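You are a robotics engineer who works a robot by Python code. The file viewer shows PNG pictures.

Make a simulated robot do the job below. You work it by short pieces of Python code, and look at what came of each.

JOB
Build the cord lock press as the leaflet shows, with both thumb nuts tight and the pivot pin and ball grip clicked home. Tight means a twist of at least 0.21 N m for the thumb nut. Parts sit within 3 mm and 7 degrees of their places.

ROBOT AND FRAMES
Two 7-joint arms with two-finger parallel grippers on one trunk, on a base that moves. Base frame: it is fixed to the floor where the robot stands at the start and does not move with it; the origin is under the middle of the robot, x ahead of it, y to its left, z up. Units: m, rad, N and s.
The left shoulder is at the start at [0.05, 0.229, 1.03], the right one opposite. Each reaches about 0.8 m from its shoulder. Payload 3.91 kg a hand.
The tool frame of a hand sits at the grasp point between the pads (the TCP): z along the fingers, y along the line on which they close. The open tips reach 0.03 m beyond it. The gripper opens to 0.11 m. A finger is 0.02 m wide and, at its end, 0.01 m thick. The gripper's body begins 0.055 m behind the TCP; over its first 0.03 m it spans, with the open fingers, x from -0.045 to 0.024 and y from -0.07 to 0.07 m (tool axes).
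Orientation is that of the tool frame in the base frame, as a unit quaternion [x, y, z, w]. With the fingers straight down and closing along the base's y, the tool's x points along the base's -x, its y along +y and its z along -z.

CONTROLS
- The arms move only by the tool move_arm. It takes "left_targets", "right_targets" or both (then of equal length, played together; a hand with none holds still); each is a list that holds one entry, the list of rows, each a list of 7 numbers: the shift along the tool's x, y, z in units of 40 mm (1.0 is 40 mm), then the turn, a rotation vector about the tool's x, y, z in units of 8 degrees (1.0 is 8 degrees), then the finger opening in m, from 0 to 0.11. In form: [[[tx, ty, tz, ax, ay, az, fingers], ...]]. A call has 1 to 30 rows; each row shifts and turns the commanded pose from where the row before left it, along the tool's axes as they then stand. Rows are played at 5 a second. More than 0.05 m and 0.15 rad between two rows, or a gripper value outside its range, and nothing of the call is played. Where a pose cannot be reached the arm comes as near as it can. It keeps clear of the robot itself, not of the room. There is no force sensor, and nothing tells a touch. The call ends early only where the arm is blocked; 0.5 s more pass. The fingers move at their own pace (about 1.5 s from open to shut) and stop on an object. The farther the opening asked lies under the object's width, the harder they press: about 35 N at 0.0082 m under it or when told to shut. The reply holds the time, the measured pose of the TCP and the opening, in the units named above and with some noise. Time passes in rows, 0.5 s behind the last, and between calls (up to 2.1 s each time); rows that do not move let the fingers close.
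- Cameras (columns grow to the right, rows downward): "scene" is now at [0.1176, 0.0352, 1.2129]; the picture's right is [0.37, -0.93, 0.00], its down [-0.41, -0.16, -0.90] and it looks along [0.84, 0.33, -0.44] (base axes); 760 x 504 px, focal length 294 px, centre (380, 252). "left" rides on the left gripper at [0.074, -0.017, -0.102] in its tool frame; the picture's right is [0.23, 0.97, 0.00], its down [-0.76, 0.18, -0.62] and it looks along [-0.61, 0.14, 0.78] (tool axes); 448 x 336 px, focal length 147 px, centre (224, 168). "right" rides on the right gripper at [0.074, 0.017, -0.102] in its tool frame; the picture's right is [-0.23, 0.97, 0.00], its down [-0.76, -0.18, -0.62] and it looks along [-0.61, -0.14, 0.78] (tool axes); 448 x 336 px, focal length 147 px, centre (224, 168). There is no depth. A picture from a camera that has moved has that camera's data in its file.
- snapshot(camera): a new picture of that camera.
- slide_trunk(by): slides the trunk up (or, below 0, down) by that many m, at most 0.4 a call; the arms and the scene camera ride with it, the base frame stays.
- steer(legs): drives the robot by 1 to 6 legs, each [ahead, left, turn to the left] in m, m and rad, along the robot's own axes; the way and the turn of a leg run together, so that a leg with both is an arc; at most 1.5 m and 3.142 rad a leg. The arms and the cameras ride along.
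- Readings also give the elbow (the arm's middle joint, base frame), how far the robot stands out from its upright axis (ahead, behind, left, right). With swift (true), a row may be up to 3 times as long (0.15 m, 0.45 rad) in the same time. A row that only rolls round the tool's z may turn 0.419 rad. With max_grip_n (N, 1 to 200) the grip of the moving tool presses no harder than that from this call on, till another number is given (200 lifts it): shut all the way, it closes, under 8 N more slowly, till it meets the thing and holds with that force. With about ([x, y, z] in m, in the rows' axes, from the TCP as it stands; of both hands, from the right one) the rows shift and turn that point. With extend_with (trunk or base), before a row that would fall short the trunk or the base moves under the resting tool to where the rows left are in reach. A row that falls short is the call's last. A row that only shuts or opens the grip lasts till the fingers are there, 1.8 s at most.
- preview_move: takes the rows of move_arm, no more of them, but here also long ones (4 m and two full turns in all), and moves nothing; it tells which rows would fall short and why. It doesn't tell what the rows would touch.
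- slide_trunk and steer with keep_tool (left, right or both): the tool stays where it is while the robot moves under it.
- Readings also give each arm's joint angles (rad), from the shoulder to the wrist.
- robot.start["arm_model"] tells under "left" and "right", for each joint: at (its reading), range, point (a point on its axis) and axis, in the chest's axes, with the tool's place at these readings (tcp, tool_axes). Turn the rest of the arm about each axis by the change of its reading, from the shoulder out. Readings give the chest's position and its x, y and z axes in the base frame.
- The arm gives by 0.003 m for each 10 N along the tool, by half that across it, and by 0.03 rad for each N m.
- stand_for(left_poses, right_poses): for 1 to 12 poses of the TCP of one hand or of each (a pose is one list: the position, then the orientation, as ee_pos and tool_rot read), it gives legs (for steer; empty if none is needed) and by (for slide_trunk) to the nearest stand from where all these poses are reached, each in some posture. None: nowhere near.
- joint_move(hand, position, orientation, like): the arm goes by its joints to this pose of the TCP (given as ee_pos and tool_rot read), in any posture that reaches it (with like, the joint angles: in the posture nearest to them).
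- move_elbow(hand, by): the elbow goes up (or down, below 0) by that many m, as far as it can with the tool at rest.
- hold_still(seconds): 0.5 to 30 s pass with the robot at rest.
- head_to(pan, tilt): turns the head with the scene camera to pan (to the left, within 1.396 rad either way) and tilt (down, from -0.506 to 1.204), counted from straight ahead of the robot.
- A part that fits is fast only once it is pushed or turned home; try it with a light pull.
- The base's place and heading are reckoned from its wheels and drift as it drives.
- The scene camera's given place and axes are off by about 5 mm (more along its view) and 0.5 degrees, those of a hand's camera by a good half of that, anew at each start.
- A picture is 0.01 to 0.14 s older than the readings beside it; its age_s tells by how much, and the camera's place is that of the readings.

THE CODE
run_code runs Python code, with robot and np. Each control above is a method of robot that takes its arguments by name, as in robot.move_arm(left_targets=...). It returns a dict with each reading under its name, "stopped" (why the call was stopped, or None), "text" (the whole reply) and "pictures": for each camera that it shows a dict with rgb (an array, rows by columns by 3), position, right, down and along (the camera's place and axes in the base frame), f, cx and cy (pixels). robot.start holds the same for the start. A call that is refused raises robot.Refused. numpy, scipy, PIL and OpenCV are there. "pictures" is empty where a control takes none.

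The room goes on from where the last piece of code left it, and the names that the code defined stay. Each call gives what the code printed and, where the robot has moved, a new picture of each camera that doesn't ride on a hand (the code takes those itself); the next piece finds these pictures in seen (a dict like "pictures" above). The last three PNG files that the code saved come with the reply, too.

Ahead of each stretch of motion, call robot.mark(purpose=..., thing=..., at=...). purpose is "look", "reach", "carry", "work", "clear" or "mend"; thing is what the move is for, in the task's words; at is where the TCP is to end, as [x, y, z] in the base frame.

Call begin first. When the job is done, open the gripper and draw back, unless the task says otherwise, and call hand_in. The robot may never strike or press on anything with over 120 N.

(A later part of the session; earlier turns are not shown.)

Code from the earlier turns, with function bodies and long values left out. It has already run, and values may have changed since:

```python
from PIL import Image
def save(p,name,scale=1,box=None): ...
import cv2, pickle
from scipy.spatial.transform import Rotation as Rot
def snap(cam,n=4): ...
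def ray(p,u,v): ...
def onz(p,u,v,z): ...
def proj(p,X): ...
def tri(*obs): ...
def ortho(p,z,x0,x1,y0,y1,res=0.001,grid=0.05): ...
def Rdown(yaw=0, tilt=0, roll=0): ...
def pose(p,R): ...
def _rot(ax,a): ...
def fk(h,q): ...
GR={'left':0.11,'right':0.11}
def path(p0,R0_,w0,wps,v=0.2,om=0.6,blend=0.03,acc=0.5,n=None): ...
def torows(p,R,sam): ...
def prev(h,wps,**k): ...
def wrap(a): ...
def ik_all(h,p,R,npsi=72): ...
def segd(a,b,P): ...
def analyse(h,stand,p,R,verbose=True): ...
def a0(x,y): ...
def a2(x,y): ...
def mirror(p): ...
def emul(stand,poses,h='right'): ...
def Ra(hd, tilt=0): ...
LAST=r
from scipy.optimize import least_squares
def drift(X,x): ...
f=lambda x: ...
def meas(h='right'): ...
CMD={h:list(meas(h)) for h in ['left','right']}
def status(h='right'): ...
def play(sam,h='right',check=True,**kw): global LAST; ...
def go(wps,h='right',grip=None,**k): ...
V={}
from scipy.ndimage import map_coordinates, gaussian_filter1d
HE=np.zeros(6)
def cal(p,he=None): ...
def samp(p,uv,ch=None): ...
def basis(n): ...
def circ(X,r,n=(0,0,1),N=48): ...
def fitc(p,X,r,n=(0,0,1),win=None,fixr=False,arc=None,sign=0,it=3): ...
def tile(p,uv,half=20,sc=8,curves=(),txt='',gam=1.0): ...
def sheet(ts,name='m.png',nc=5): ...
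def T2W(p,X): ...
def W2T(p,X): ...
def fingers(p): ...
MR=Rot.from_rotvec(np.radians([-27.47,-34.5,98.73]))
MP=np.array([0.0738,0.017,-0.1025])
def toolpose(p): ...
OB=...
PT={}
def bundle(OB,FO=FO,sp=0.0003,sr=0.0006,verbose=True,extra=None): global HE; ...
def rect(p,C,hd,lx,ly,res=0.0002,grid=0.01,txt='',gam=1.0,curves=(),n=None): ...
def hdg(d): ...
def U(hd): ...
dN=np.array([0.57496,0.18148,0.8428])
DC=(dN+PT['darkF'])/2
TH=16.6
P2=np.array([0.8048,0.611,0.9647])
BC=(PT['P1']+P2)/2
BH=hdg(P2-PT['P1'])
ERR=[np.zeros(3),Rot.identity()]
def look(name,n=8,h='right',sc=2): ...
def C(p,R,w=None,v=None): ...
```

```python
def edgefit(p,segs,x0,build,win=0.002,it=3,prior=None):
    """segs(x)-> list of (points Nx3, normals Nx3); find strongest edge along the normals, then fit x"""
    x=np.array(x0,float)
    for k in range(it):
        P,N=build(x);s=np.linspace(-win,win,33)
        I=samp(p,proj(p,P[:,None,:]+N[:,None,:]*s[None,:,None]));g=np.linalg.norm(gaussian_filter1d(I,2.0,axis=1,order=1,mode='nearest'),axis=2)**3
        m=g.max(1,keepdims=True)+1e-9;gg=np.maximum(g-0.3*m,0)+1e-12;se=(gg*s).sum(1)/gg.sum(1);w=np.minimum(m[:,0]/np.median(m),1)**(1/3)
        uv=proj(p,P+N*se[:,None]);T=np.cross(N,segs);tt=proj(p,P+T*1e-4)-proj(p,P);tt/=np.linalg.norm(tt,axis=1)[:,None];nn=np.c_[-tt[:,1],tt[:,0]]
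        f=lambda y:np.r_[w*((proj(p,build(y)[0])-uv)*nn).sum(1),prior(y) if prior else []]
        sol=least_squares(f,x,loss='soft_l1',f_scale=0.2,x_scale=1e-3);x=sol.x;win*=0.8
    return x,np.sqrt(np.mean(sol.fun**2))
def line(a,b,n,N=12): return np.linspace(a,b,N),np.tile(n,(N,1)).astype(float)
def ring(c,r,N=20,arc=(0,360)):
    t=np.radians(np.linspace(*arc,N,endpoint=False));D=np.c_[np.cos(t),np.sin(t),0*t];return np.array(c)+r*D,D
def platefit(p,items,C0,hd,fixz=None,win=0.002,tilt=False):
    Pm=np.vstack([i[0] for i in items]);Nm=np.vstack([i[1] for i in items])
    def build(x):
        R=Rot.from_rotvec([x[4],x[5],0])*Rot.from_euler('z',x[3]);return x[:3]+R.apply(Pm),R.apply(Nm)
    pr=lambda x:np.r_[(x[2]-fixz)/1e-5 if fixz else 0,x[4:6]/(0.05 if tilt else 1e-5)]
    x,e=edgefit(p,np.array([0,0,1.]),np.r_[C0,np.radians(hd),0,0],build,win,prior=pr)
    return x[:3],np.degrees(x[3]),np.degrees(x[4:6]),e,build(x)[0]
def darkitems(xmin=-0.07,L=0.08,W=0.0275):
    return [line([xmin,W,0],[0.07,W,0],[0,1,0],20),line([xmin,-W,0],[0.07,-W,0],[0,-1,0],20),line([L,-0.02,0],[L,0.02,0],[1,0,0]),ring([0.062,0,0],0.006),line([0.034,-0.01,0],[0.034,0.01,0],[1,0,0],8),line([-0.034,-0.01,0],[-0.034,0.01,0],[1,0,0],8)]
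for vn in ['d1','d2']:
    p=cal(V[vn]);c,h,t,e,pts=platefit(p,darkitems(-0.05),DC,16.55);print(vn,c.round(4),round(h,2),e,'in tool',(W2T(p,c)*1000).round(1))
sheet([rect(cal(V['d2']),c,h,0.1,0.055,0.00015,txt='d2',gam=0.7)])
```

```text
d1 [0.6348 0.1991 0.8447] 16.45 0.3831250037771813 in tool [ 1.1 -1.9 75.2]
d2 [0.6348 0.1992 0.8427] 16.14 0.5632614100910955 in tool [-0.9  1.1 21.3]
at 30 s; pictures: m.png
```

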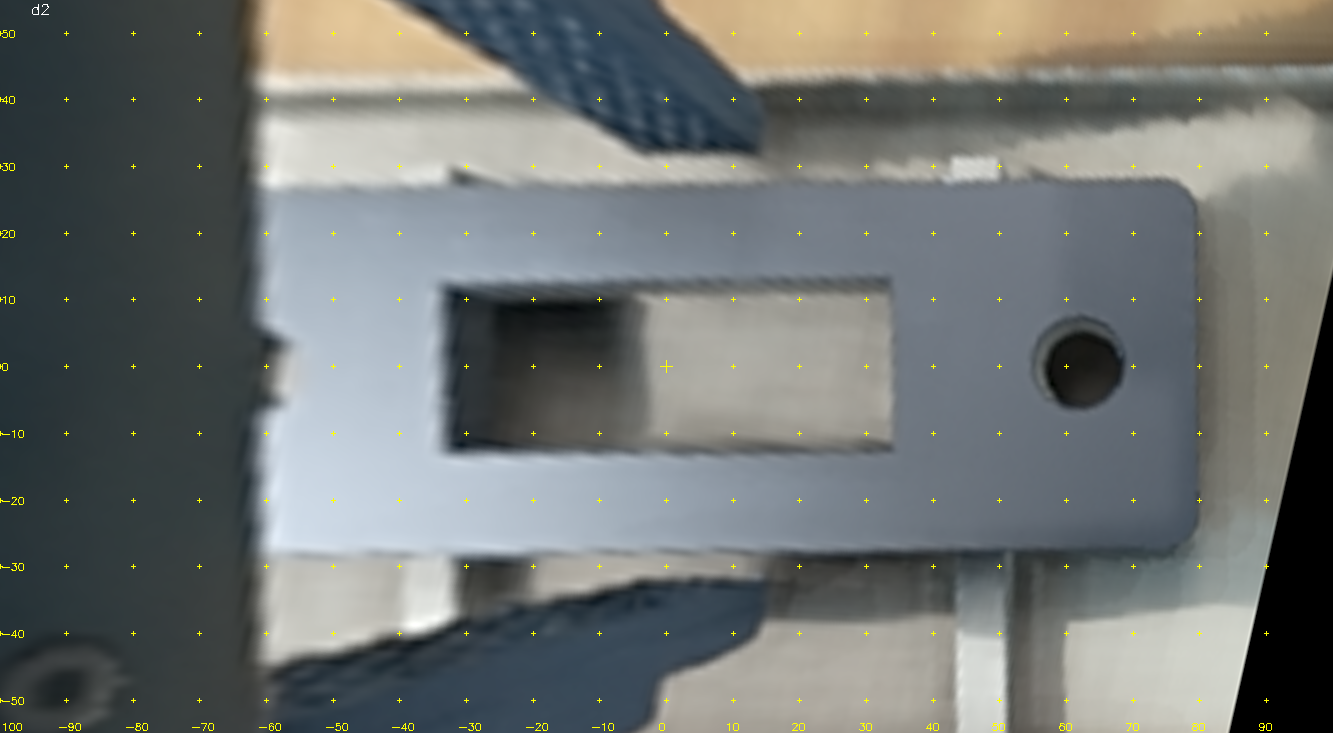

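```python
def hold(n=1): return [(CMD['right'][0].copy(),CMD['right'][1],GR['right'])]*n
def go(wps,h='right',grip=None,settle=1,pre=(),**k):
    st=pre[-1] if len(pre) else (*CMD[h],GR[h])
    sam=path(*st,wps,**k);n=len(pre)+len(sam)+settle
    if 30<n<38:
        s2=path(*st,wps,**{**k,'n':30-len(pre)-settle});rw=np.array(torows(*st[:2],s2))
        if np.linalg.norm(rw[:,:3],axis=1).max()*0.04<0.0499 and np.radians(np.linalg.norm(rw[:,3:6],axis=1).max()*8)<0.1499: sam=s2
    return play(list(pre)+sam+[sam[-1]]*settle,h,**({'max_grip_n':grip} if grip else {}))
def grip(w,n=None,h='right',dp=None):
    sam=[];p,R=CMD[h]
    if dp is not None: p=p+np.array(dp);sam.append((p,R,GR[h]))
    return play(sam+[(p,R,w)],h,check=False,**({'max_grip_n':n} if n else {}))
grip(0.043,dp=[-0.0003,-0.0008,0.0017])
if LAST['right_width']>0.048:
    robot.mark(purpose='carry',thing='holder plate onto the posts',at=[BC[0],BC[1],0.877])
    HB=BH-180
    p0=CMD['right'][0]
    go([(p0+[0,0,0.06],None,None,0.12),([0.76,0.29,1.01],Ra(-30)),([0.812,0.45,1.02],Ra(-72)),([BC[0],BC[1],1.015],Ra(HB)),([BC[0],BC[1],1.003],Ra(HB),None,0.04)],blend=0.06,om=0.7)
    p=look('d3',sc=3)
```

```text
t=31.1 p=[0.6365 0.2005 0.8661] err_mm=[2.6 0.  1.8] err_deg=[-0.27 -0.33  0.04] w=0.0556 q=[ 1.94  2.26 -2.34  2.2  -2.05  1.34  0.72] elbow=[ 0.465 -0.034  1.133] clr=0.226 chestz=1.2120 stop=None
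t=35.7 p=[0.8133 0.5516 1.0034] err_mm=[0.2 1.6 0.4] err_deg=[-0.48 -0.03  0.45] w=0.0556 q=[ 1.8   0.84 -2.07  1.13 -1.29  1.35  2.58] elbow=[0.674 0.291 1.253] clr=0.162 chestz=1.2134 stop=None
d3 tool [0.8142 0.5511 1.0049] hd -81.93 z [-1.0e-04 -7.7e-03 -1.0e+00] ERR [1.1 1.1 1.9] [-0.44  0.01  0.33] cam-ee [ 0.9 -0.5  1.5]
at 36 s; pictures: scene, v.png
```

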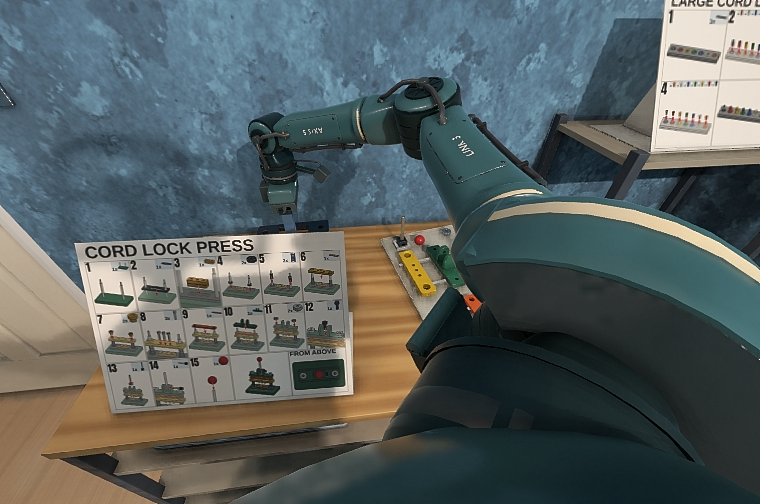

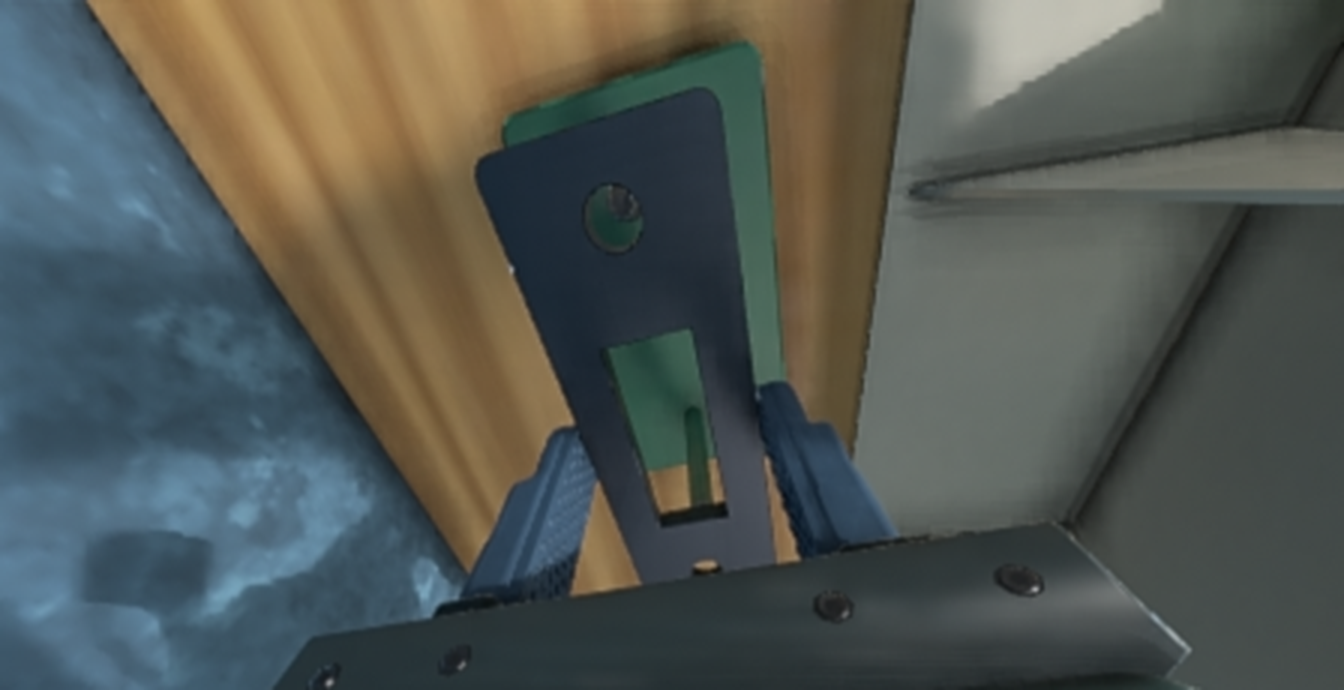

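```python
p=cal(V['d3'])
c,h,t,e,pts=platefit(p,darkitems(-0.05,0.0797,0.0278),T2W(p,[-0.001,0,0.022]),-82,tilt=True);print(c.round(4),round(h,2),t,e,'in tool',(W2T(p,c)*1000).round(1))
c,h,t,e,pts=platefit(p,darkitems(-0.05,0.0797,0.0278),T2W(p,[-0.001,0,0.022]),-82);print(c.round(4),round(h,2),t,e,'in tool',(W2T(p,c)*1000).round(1))
P1=PT['P1'].copy();ZB=0.845
def postcurves(P,zs=0.941): return [circ(P,0.003),circ(np.r_[P[:2],zs],0.005),circ(np.r_[P[:2],ZB],0.005)]
def boxcurve(Cc,hd,L,W): return np.array([Cc+U(hd)*a*L+U(hd+90)*b*W for a,b in [(1,1),(1,-1),(-1,-1),(-1,1),(1,1)]])
sheet([tile(p,proj(p,P1),20,15,postcurves(P1),'P1',0.6),tile(p,proj(p,P1),20,15,[],'P1',0.6),tile(p,(230,152),25,12,postcurves(P2),'P2',0.6),tile(p,(208,50),50,6,[boxcurve(np.r_[BC[:2],ZB],BH,0.098,0.058)],'base',0.7)],nc=2)
```

```text
[0.8138 0.5516 0.9822] -81.71 [-0.81914527  1.10528655] 0.3691330600439604 in tool [-0.7  0.3 22.7]
[0.8136 0.5515 0.9821] -81.62 [-1.98357774e-07  3.33306797e-09] 0.398390307618596 in tool [-0.7  0.5 22.8]
at 36 s; pictures: m.png
```

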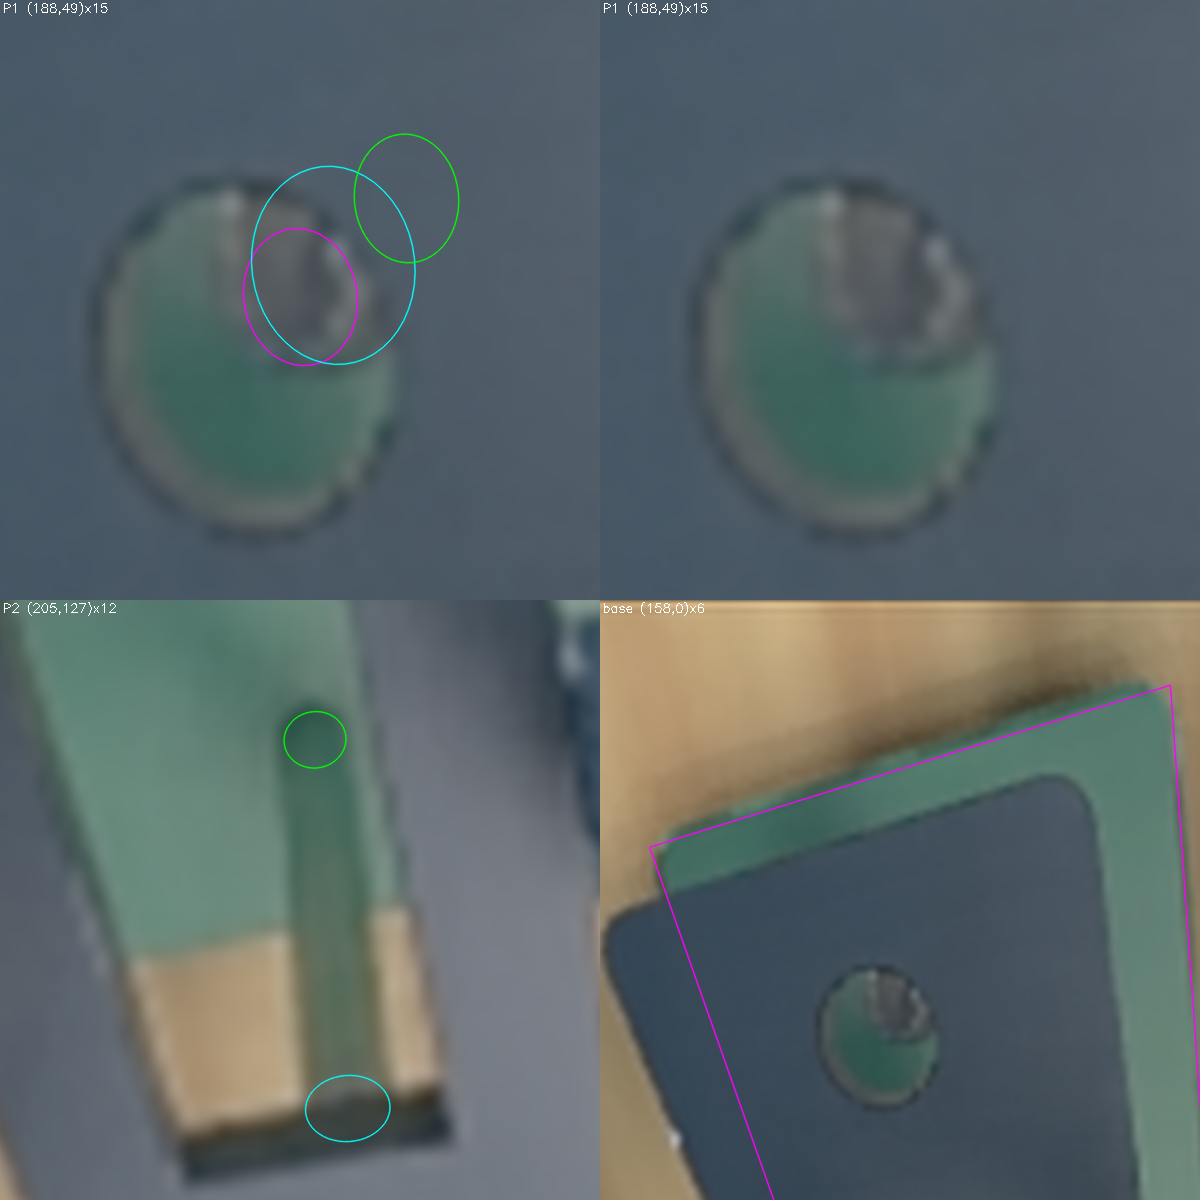

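```python
P1v=onz(p,188+288/15,49+290/15,0.9647)
P2v=onz(p,205+343/12,127+(1060-600)/12,0.935);print(P1v,P2v,P1,P2)
# lateral place of post 2 from its shaft; along-axis from the spacing
o,d=ray(p,205+343/12,127+(1060-600)/12);ts_=np.linspace(0.1,0.3,2000);pp=o+ts_[:,None]*d;i=np.argmin(np.abs(np.linalg.norm(pp[:,:2]-P1v[:2],axis=1)-0.124));P2v=pp[i];print(P2v,hdg(P2v-P1v))
def move_part(p,cur,curR,tgt,tgtR):
    """tool pose that brings a held part from pose (cur,curR) to (tgt,tgtR)"""
    dR=tgtR*curR.inv();return np.array(tgt)+dR.apply(p['tp']-np.array(cur)),dR*p['tR']
Rz=lambda a:Rot.from_euler('z',a,degrees=True)
tc=(P1v+P2v)/2;th=hdg(P1v-P2v)
inT=W2T(p,c);dyaw=h-hdg(p['tR'].apply([1,0,0]))
Rt=Ra(th-dyaw);pt=np.r_[tc[:2],0]-Rt.apply(inT);print(pt,th,dyaw, 'shift',(pt-p['tp'])[:2]*1000)
go([C([pt[0],pt[1],0.999],Rt,None,0.02),C([pt[0],pt[1],0.981],Rt,None,0.025)],blend=0.002)
p=look('d4',sc=0)
sheet([tile(p,proj(p,P1),20,15,postcurves(P1v),'P1',0.6),tile(p,(230,170),30,10,postcurves(np.r_[P2v[:2],0.9647]),'P2',0.6)],nc=2)
```

```text
[0.82198685 0.48858509 0.9647    ] [0.80491901 0.60821984 0.935     ] [0.82137851 0.48899498 0.96472464] [0.8048 0.611  0.9647]
[0.80483682 0.61140301 0.93076339] 97.94926047626302
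[0.81394939 0.54939798 0.02279164] -82.05073952373698 0.30931367846244484 shift [-0.21274147 -1.6665816 ]
t=37.4 p=[0.8143 0.5457 0.9799] err_mm=[ 1.4 -2.6  0.8] err_deg=[-0.37  0.09  0.24] w=0.0556 q=[ 1.76  0.85 -2.07  1.14 -1.3   1.3   2.58] elbow=[0.678 0.288 1.244] clr=0.150 chestz=1.2134 stop=None
d4 tool [0.8147 0.5469 0.9804] hd -82.51 z [ 2.0e-04  1.9e-03 -1.0e+00] ERR [ 1.8 -1.5  1.4] [-0.33 -0.01  0.19] cam-ee [0.4 1.2 0.5]
at 37 s; pictures: scene, m.png
```

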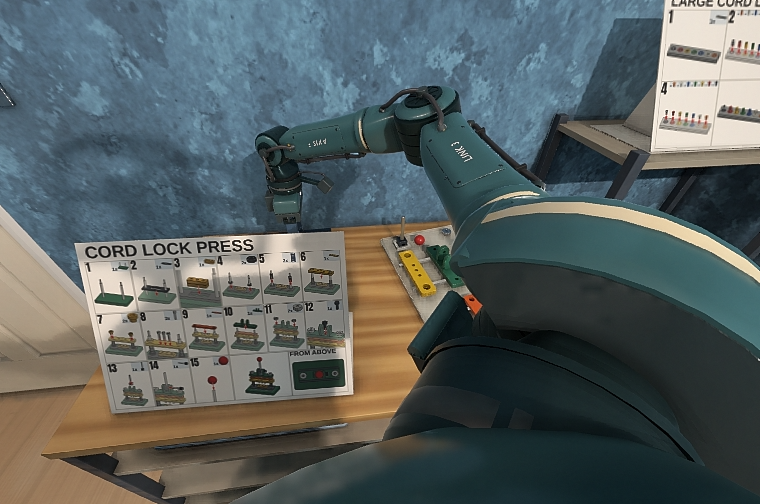

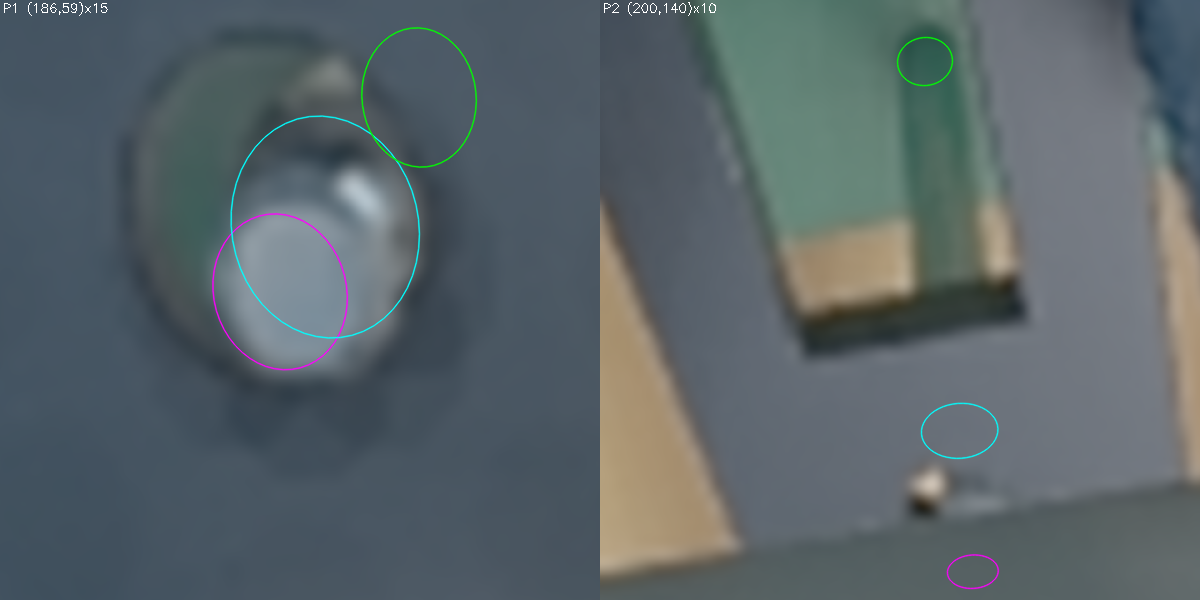

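```python
c,h,t,e,pts=platefit(p,darkitems(-0.05,0.0797,0.0278),T2W(p,[-0.001,0,0.022]),-82);print(c.round(4),round(h,2),e,'in tool',(W2T(p,c)*1000).round(1))
X,r_,e=fitc(p,onz(p,186+292/15,59+288/15,0.9647),0.0027,win=0.001);print('stud',X,r_,e)
H1,r_,e=fitc(p,c+U(h)*0.062,0.0068,win=0.001,arc=(-130,40));print('hole',H1,r_,e,c+U(h)*0.062)
def post2(p,u,v,P1v):
    o,d=ray(p,u,v);pp=o+np.linspace(0.1,0.35,4000)[:,None]*d;return pp[np.argmin(np.abs(np.linalg.norm(pp[:,:2]-P1v[:2],axis=1)-0.124))]
P2w=post2(p,200+349/10,140+280/10,X);print(P2w,hdg(X-P2w))
tc=(X+P2w)/2;print('shift',(tc-c)[:2]*1000,hdg(X-P2w)-h)
```

```text
[0.8141 0.5476 0.9576] -82.22 0.4255572310590872 in tool [-0.7  0.5 22.9]
stud [0.82121641 0.48860662 0.9647    ] 0.003174843328780906 0.09473934582711493
hole [0.82247367 0.48628636 0.95757996] 0.00674768101870549 0.1939905256639003 [0.82250399 0.48613324 0.95757996]
[0.80431491 0.61145571 0.90907699] -82.16646340652447
shift [-1.34696051  2.46841171] 0.054990737239918985
at 37 s; pictures: none, as the robot has not moved
```

```python
p0,R0c=CMD['right'];sh=np.array([-0.0013,0.0023,0])
go([(p0+sh+[0,0,-0.005],R0c,None,0.015)],settle=2)
p=look('d5',sc=0)
c,h,t,e,pts=platefit(p,darkitems(-0.05,0.0797,0.0278),T2W(p,[-0.001,0,0.022]),-82);print(c.round(4),round(h,2),e,'in tool',(W2T(p,c)*1000).round(1))
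X,r_,e=fitc(p,[0.8214,0.4887,0.9647],0.0031,win=0.0015);print('stud',X,r_,e)
H1,r_,e=fitc(p,c+U(h)*0.062,0.0068,win=0.001,arc=(-130,40));print('hole',H1,r_,e,'off',(X-H1)*1000)
sheet([tile(p,proj(p,P1),20,15,postcurves(X),'P1',0.6),tile(p,(230,170),30,10,postcurves(np.r_[P2w[:2],0.9647]),'P2',0.6)],nc=2)
```

```text
t=38.3 p=[0.8131 0.5492 0.9746] err_mm=[ 1.5 -1.4  0.5] err_deg=[-0.37  0.09  0.24] w=0.0556 q=[ 1.75  0.84 -2.07  1.13 -1.3   1.29  2.59] elbow=[0.678 0.292 1.245] clr=0.147 chestz=1.2134 stop=None
d5 tool [0.8136 0.5501 0.9769] hd -82.39 z [-0.0015  0.0012 -1.    ] ERR [ 2.  -0.5  2.8] [-0.37  0.09  0.31] cam-ee [0.5 0.9 2.3]
[0.813  0.5508 0.9539] -82.2 0.4930733132152733 in tool [-0.7  0.5 23. ]
stud [0.82129557 0.48844037 0.9647    ] 0.004073762195852051 0.23569330588776982
hole [0.8212575  0.48852527 0.95391682] 0.006056859518791587 0.18419741452678728 off [ 0.03806679 -0.08490223 10.78318272]
at 38 s; pictures: scene, m.png
```

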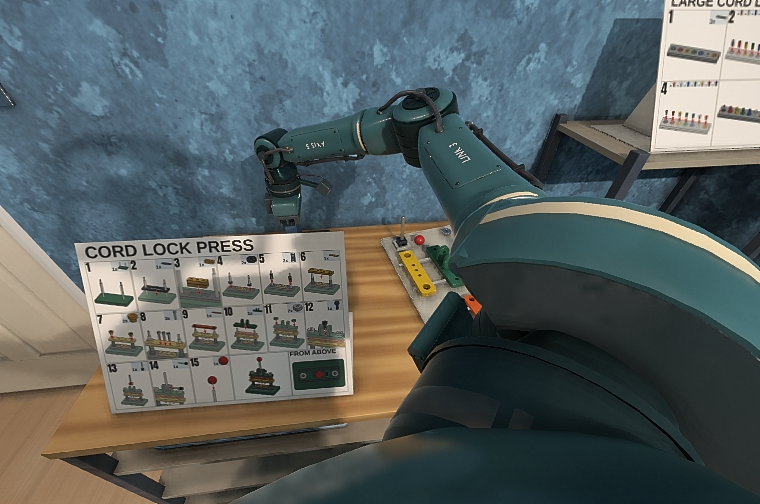

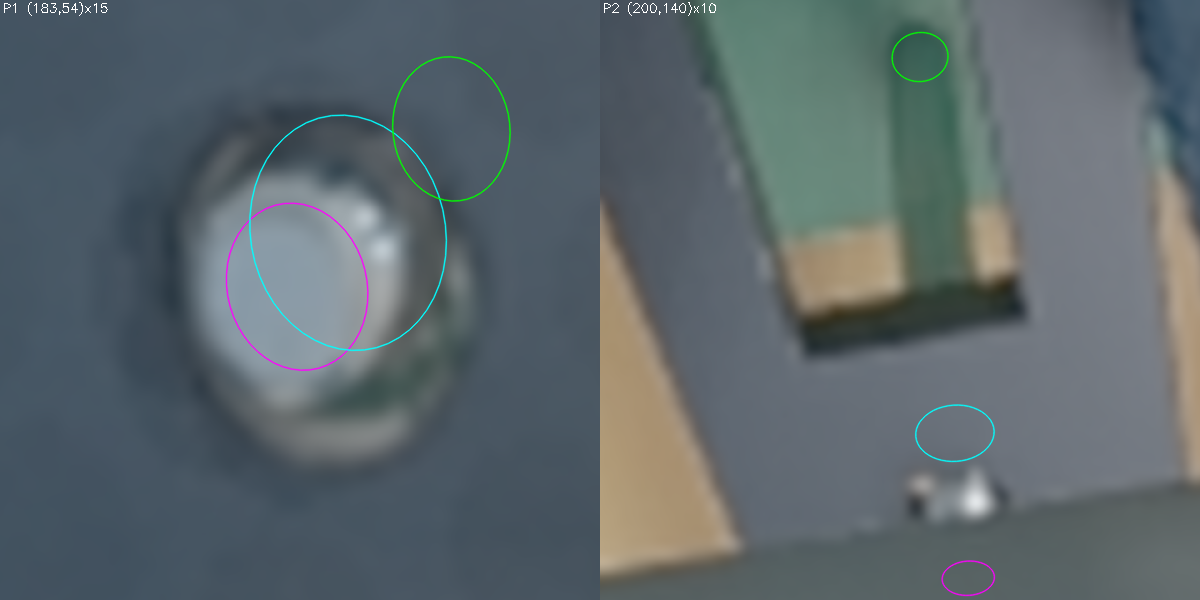

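```python
p0,R0c=CMD['right']
go([(p0+[0,-0.0003,-0.016],R0c,None,0.02)],settle=0)
p=look('d6',sc=0)
c,h,t,e,pts=platefit(p,darkitems(-0.05,0.0797,0.0278),T2W(p,[-0.001,0,0.022]),-82,tilt=True);print(c.round(4),round(h,2),t,e,'in tool',(W2T(p,c)*1000).round(1))
sheet([tile(p,proj(p,P1),20,15,[],'P1',0.6),tile(p,(230,170),30,10,postcurves(np.r_[P2w[:2],0.9647]),'P2',0.6)],nc=2)
```

```text
t=39.6 p=[0.8121 0.5482 0.9593] err_mm=[ 0.5 -2.1  1.2] err_deg=[-0.68 -0.09  0.56] w=0.0556 q=[ 1.71  0.83 -2.07  1.12 -1.31  1.26  2.59] elbow=[0.677 0.296 1.234] clr=0.136 chestz=1.2134 stop=None
d6 tool [0.8126 0.55   0.9598] hd -82.21 z [ 0.0022 -0.0041 -1.    ] ERR [ 1.  -0.3  1.7] [-0.68 -0.12  0.49] cam-ee [0.5 1.8 0.5]
[0.8124 0.5506 0.9374] -81.8 [0.12484597 2.98040336] 0.4041128276289243 in tool [-0.7  0.1 22.4]
at 40 s; pictures: scene, m.png
```

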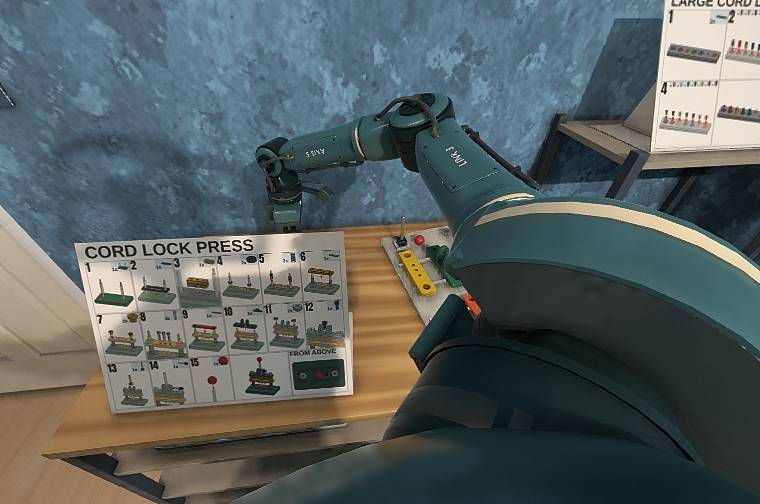

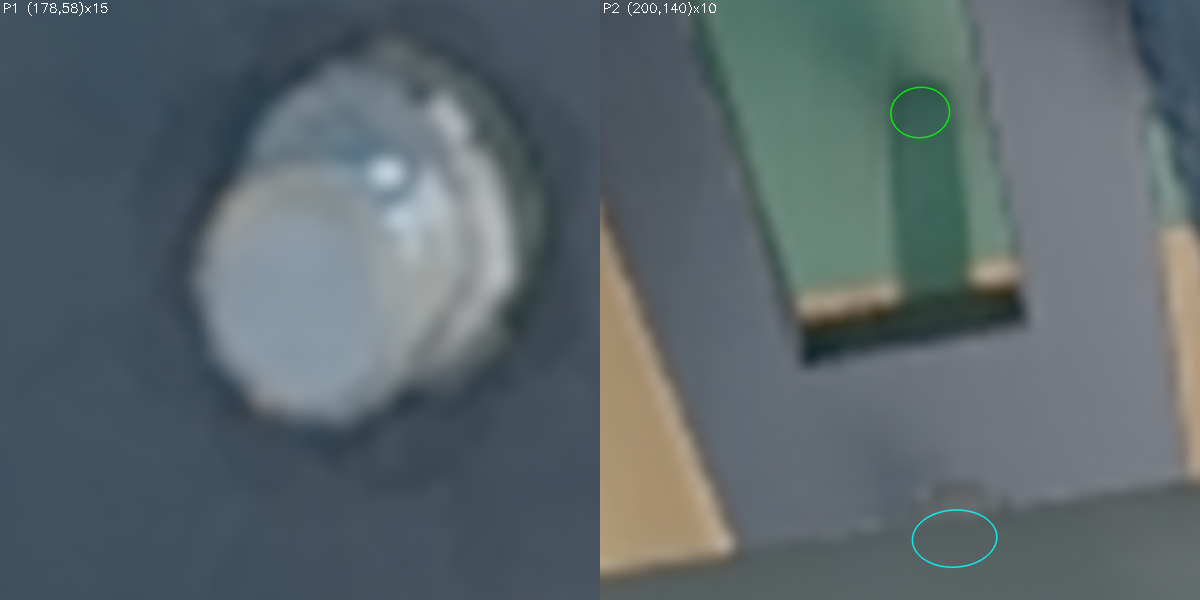

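```python
def platefit(p,items,C0,hd,fixz=None,win=0.002,tilt=False):
    Pm=np.vstack([i[0] for i in items]);Nm=np.vstack([i[1] for i in items])
    def build(x):
        R=Rot.from_euler('z',x[3])*Rot.from_rotvec([x[4],x[5],0]);return x[:3]+R.apply(Pm),R.apply(Nm)
    pr=lambda x:np.r_[(x[2]-fixz)/1e-5 if fixz else 0,x[4]/1e-5,x[5]/(0.1 if tilt else 1e-5)]
    x,e=edgefit(p,np.array([0,0,1.]),np.r_[C0,np.radians(hd),0,0],build,win,prior=pr)
    return x[:3],np.degrees(x[3]),np.degrees(x[5]),e,build(x)[0]
for vn in ['d3','d4','d5','d6']:
    p=cal(V[vn]);it=darkitems(-0.05,0.0797,0.0278);it.pop(3)
    c,h,t,e,pts=platefit(p,it,T2W(p,[-0.001,0,0.022]),-82,tilt=True);print(vn,c.round(4),round(h,2),round(t,2),round(e,2),'in tool',(W2T(p,c)*1000).round(1))
a=V['d5']['rgb'].mean(2);b=V['d6']['rgb'].mean(2)
im=np.clip(np.stack([a,b,b],-1)*1.8,0,255)[15:200,140:300]
Image.fromarray(im.astype(np.uint8)).resize((160*5,185*5),Image.LANCZOS).save('m.png')
save(seen['scene'],'s.png',8,(245,160,345,240))
```

```text
d3 [0.8136 0.5515 0.982 ] -81.67 -0.42 0.25 in tool [-0.7  0.4 22.9]
d4 [0.8141 0.5475 0.9576] -82.23 0.19 0.23 in tool [-0.7  0.5 22.9]
d5 [0.8131 0.5508 0.9539] -82.11 0.09 0.22 in tool [-0.7  0.4 22.9]
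d6 [0.8121 0.5505 0.9368] -81.94 1.21 0.25 in tool [-0.6  0.4 23. ]
at 40 s; pictures: m.png, s.png
```

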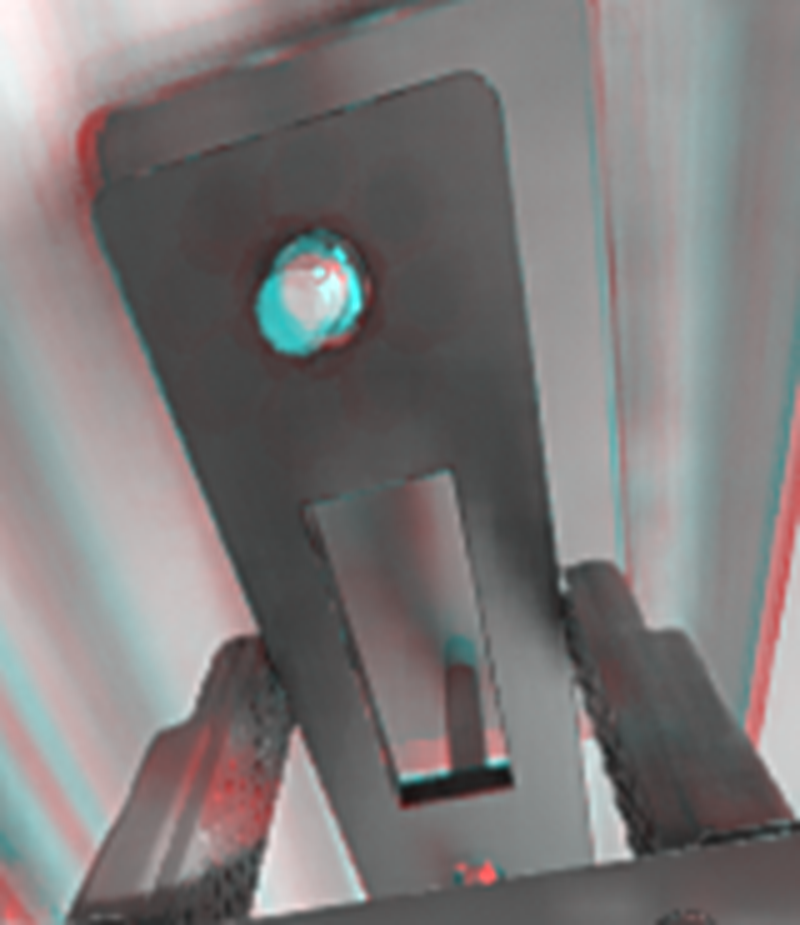

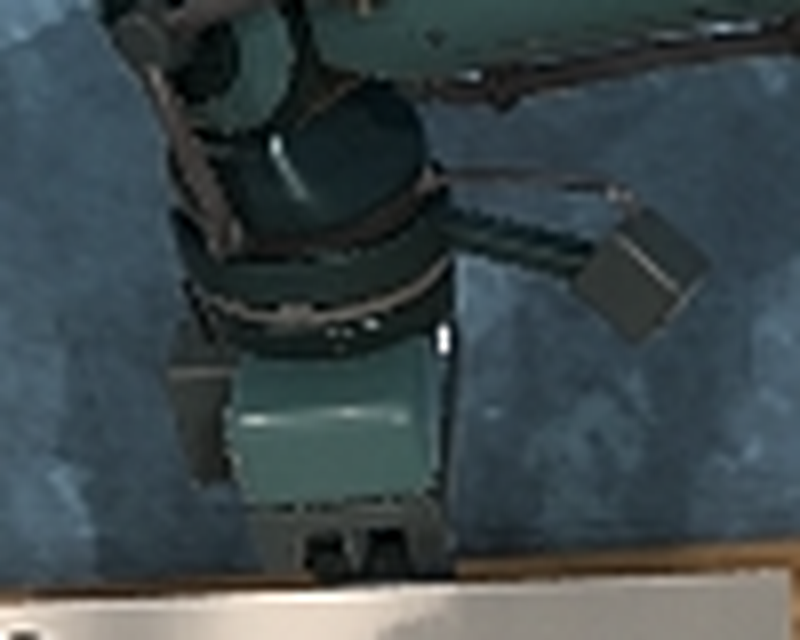

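```python
ts=[]
for vn in ['b2','d6']:
    p=cal(V[vn]);PP=P1 if vn=='b2' else np.array([0.8213,0.4885,0.9647])
    for zs in [0.930,0.937,0.944]:
        ts.append(tile(p,proj(p,np.r_[PP[:2],0.95]),14 if vn=='b2' else 20,15 if vn=='b2' else 11,[circ(PP,0.003),circ(np.r_[PP[:2],zs],0.005)],'%s %.3f'%(vn,zs),0.7))
sheet(ts,nc=3)
p=cal(V['d6']);sheet([tile(p,(234,186),14,30,[],'far',0.6),tile(cal(V['d5']),(234,186),14,30,[],'far5',0.6)],'m2.png')
```

```text
at 40 s; pictures: m.png, m2.png
```

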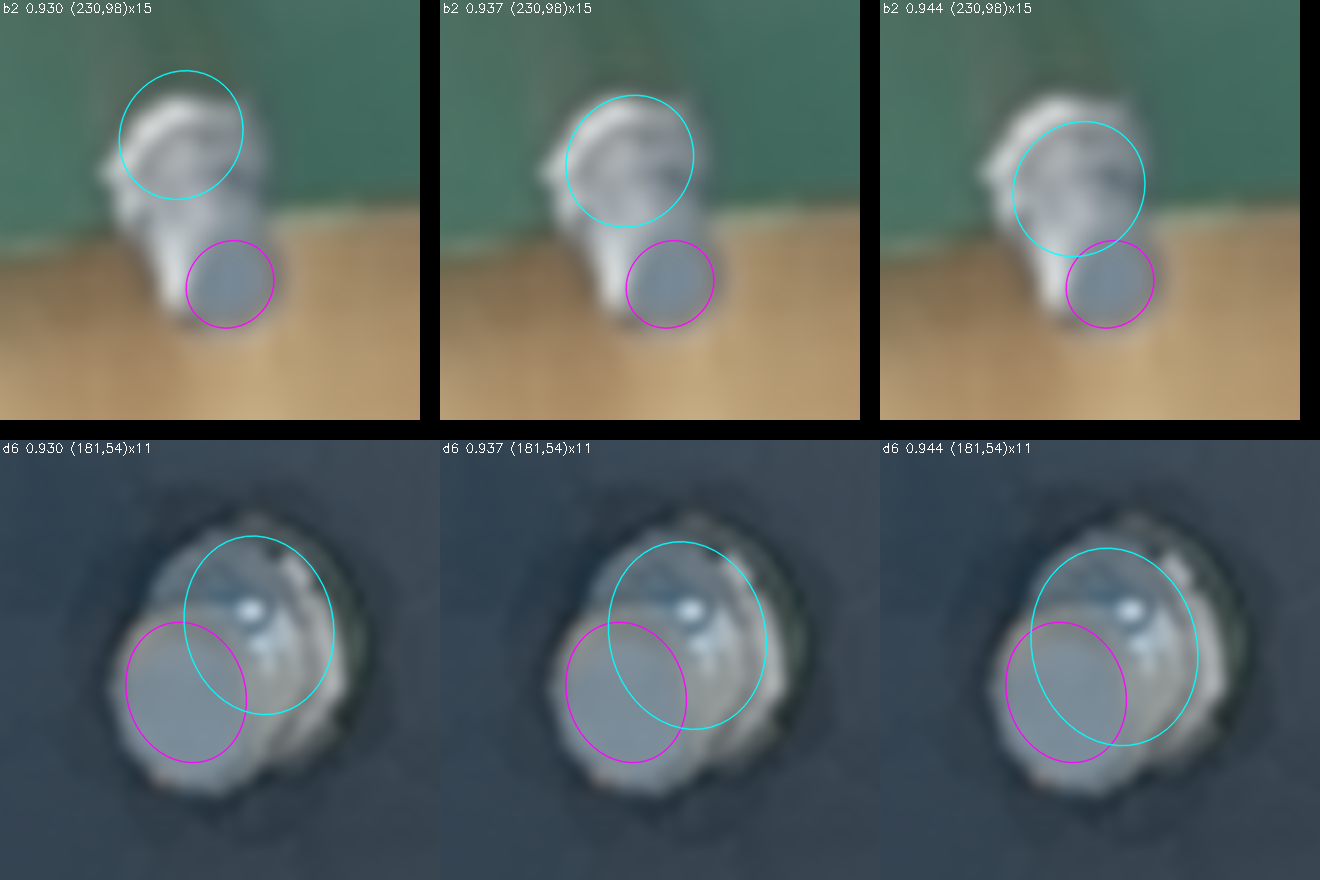

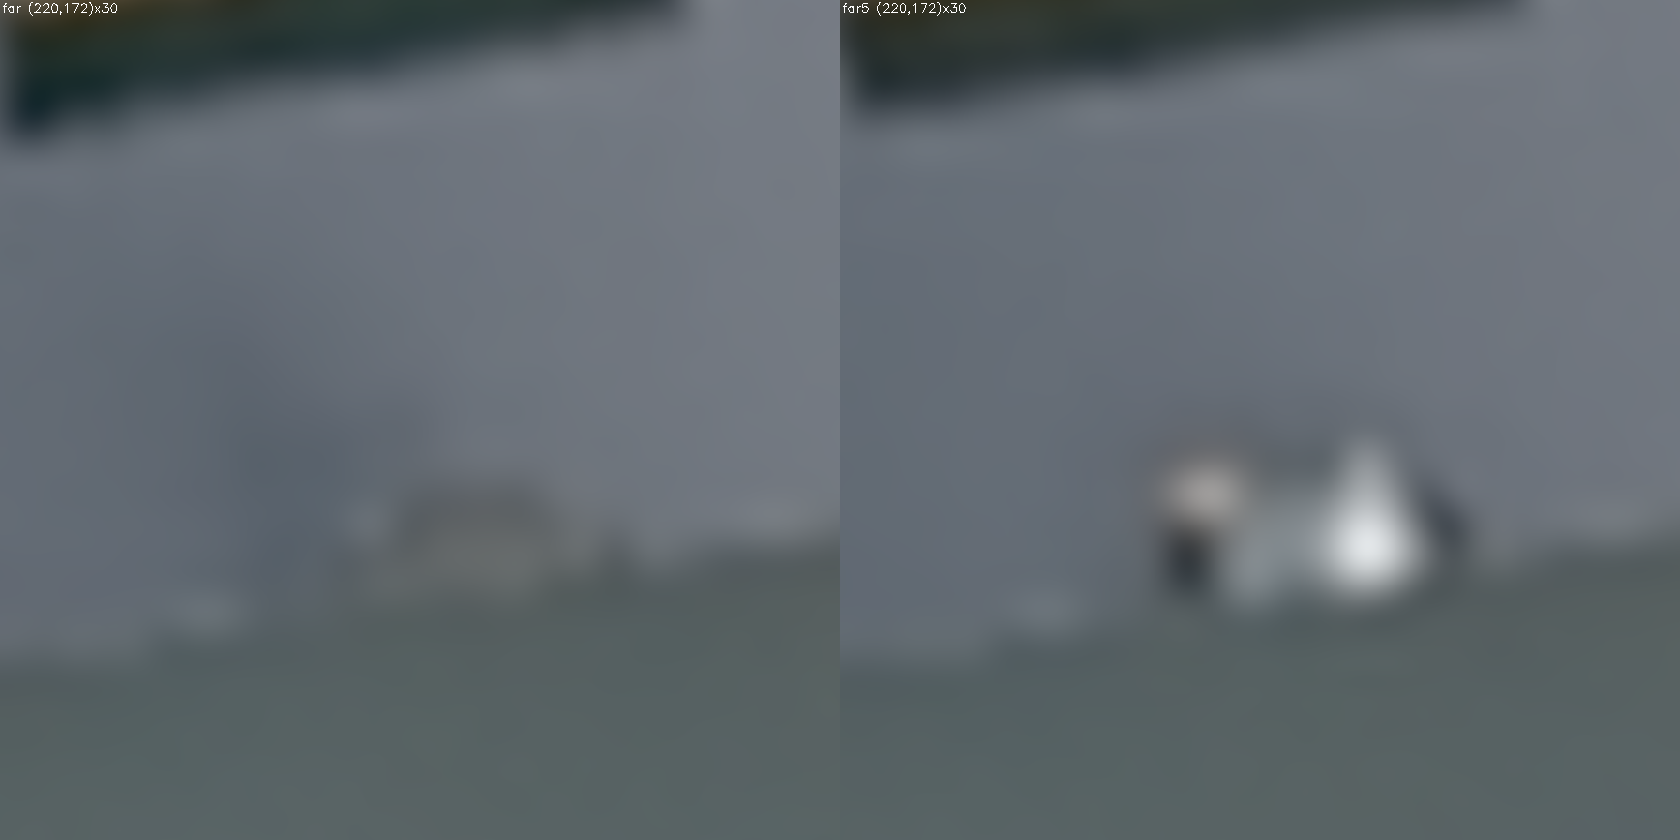

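```python
def darkchk(vn):
    p=cal(V[vn]);it=darkitems(-0.05,0.0797,0.0278);it.pop(3)
    c,h,t,e,pts=platefit(p,it,T2W(p,[-0.001,0,0.023]),-82,tilt=True);print(vn,c.round(4),round(h,2),'pitch',round(t,2),round(e,2),'in tool',(W2T(p,c)*1000).round(1));return c,h,t
p0,R0c=CMD['right']
go([(p0+[0.0003,0,-0.04],Rot.from_euler('x',0.5,degrees=True)*R0c,None,0.035)],settle=0)
p=look('d7',sc=3);darkchk('d7')
```

```text
t=41.2 p=[0.8133 0.5489 0.9194] err_mm=[ 1.4 -1.4  1.3] err_deg=[-0.38  0.12  0.4 ] w=0.0556 q=[ 1.62  0.82 -2.07  1.08 -1.3   1.18  2.57] elbow=[0.676 0.3   1.218] clr=0.115 chestz=1.2134 stop=None
d7 tool [0.8142 0.5488 0.9209] hd -82.33 z [-1.0e-04  7.2e-03 -1.0e+00] ERR [ 2.3 -1.5  2.9] [-0.53  0.01  0.36] cam-ee [ 0.9 -0.1  1.5]
d7 [0.8137 0.5495 0.8982] -82.02 pitch 1.48 0.28 in tool [-0.6  0.4 22.7]
at 41 s; pictures: scene, v.png
```

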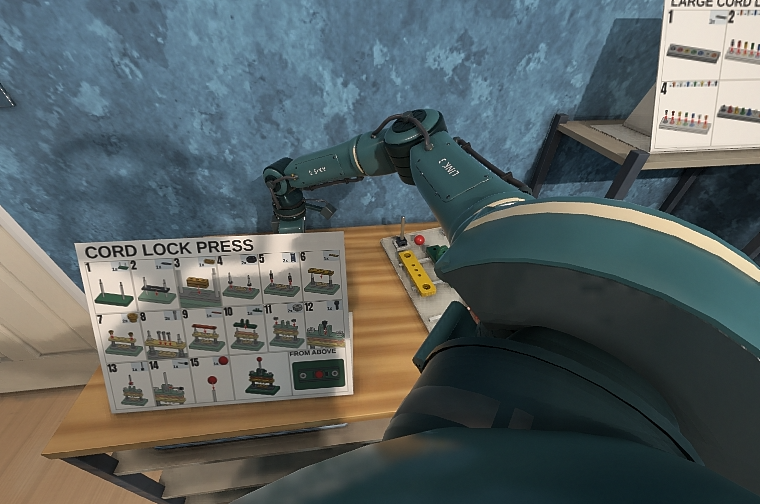

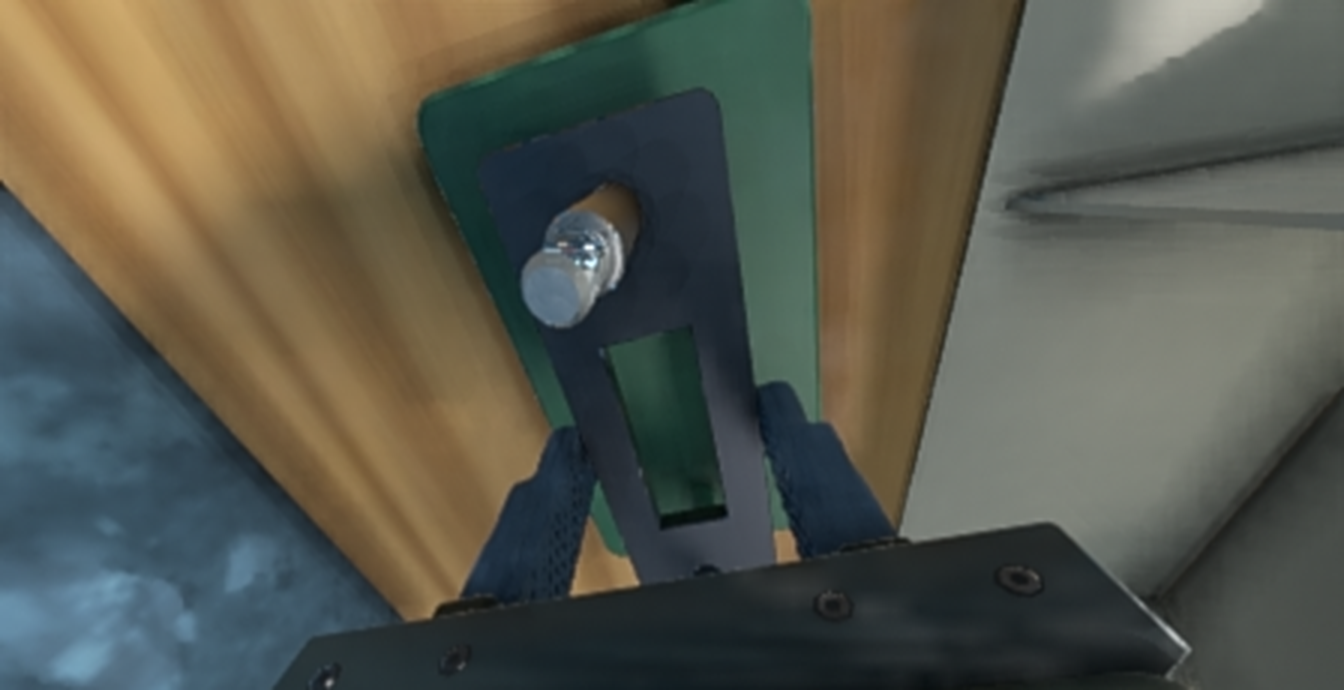

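```python
def measure_edges(p,P,N,win=0.002,nz=np.array([0,0,1.])):
    s=np.linspace(-win,win,33)
    uv0=proj(p,P[:,None,:]+N[:,None,:]*s[None,:,None]);ok=(uv0[...,0].min(1)>2)&(uv0[...,0].max(1)<446)&(uv0[...,1].min(1)>2)&(uv0[...,1].max(1)<225-(uv0[...,0].max(1)-100)*0.2)
    I=samp(p,uv0);g=np.linalg.norm(gaussian_filter1d(I,2.0,axis=1,order=1,mode='nearest'),axis=2)**3
    m=g.max(1,keepdims=True)+1e-9;gg=np.maximum(g-0.3*m,0)+1e-12;se=(gg*s).sum(1)/gg.sum(1);w=np.minimum(m[:,0]/np.median(m),1)**(1/3)*ok
    uv=proj(p,P+N*se[:,None]);T=np.cross(N,nz);tt=proj(p,P+T*1e-4)-proj(p,P);tt/=np.linalg.norm(tt,axis=1)[:,None]
    return uv,np.c_[-tt[:,1],tt[:,0]],w
def mvfit(spec,x0,win=0.003,it=3,prior=None):
    x=np.array(x0,float)
    for k in range(it):
        M=[measure_edges(p,*b(x),win) for p,b in spec]
        f=lambda y:np.concatenate([w*((proj(p,b(y)[0])-uv)*nn).sum(1) for (p,b),(uv,nn,w) in zip(spec,M)]+([np.array(prior(y))] if prior else []))
        s=least_squares(f,x,loss='soft_l1',f_scale=0.3,x_scale=1e-3);x=s.x;win*=0.8
    return x,np.sqrt(np.mean(s.fun**2))
def baseb(sel):
    def b(x):
        L,W=x[4],x[5];it=[]
        for k,a,c in sel:
            it.append({'+y':line([a,W,0],[c,W,0],[0,1,0]),'-y':line([a,-W,0],[c,-W,0],[0,-1,0]),'+x':line([L,a,0],[L,c,0],[1,0,0]),'-x':line([-L,a,0],[-L,c,0],[-1,0,0])}[k])
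        R=Rot.from_euler('z',x[3]);return x[:3]+R.apply(np.vstack([i[0] for i in it])),R.apply(np.vstack([i[1] for i in it]))
    return b
spec=[(cal(V['b1']),baseb([('-y',-0.08,0.08),('-x',-0.02,0.045),('+x',-0.045,0.045)])),(cal(V['b2']),baseb([('+y',-0.085,0.02),('-y',-0.085,0.02),('-x',0.01,0.045)])),
(cal(V['d7']),baseb([('+y',-0.085,0.03),('-y',-0.085,0.0),('-x',-0.045,0.02)])),(cal(V['d3']),baseb([('+y',-0.085,0.03),('-x',-0.045,0.045)])),(cal(V['t1']),baseb([('+y',-0.085,-0.03)]))]
x,e=mvfit(spec,[BC[0],BC[1],0.845,np.radians(BH),0.099,0.058]);print(x.round(4),np.degrees(x[3]),e)
X,r_,e=fitc(cal(V['d7']),[0.8214,0.4887,0.9647],0.0038,win=0.001,arc=(20,200));print(X,r_,e)
```

```text
[0.8135 0.5497 0.8439 1.7011 0.0994 0.0586] 97.46489793173664 0.5427390292196821
[0.82174572 0.48794007 0.9647    ] 0.004483685753321781 0.1439940396175492
at 41 s; pictures: none, as the robot has not moved
```

```python
p0,R0c=CMD['right']
go([(p0+[0,0.0005,-0.035],Rot.from_euler('x',-1.2,degrees=True)*R0c,None,0.04),(p0+[0,0.0005,-0.0440],None,None,0.015)],settle=0)
p=look('d8',sc=3);darkchk('d8')
```

```text
t=43.0 p=[0.8134 0.5493 0.8775] err_mm=[ 1.5 -1.5  3.4] err_deg=[-0.55 -0.04  0.4 ] w=0.0556 q=[ 1.52  0.76 -2.06  0.99 -1.3   1.13  2.54] elbow=[0.674 0.318 1.193] clr=0.091 chestz=1.2144 stop=None
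d8 tool [0.8127 0.5495 0.878 ] hd -82.46 z [ 0.0025 -0.0116 -0.9999] ERR [ 0.9 -1.3  3.9] [-0.4  -0.13  0.23] cam-ee [-0.7  0.2  0.5]
d8 [0.8125 0.5498 0.8548] -82.53 pitch 0.51 0.34 in tool [-0.6  0.2 23.2]
at 43 s; pictures: scene, v.png
```

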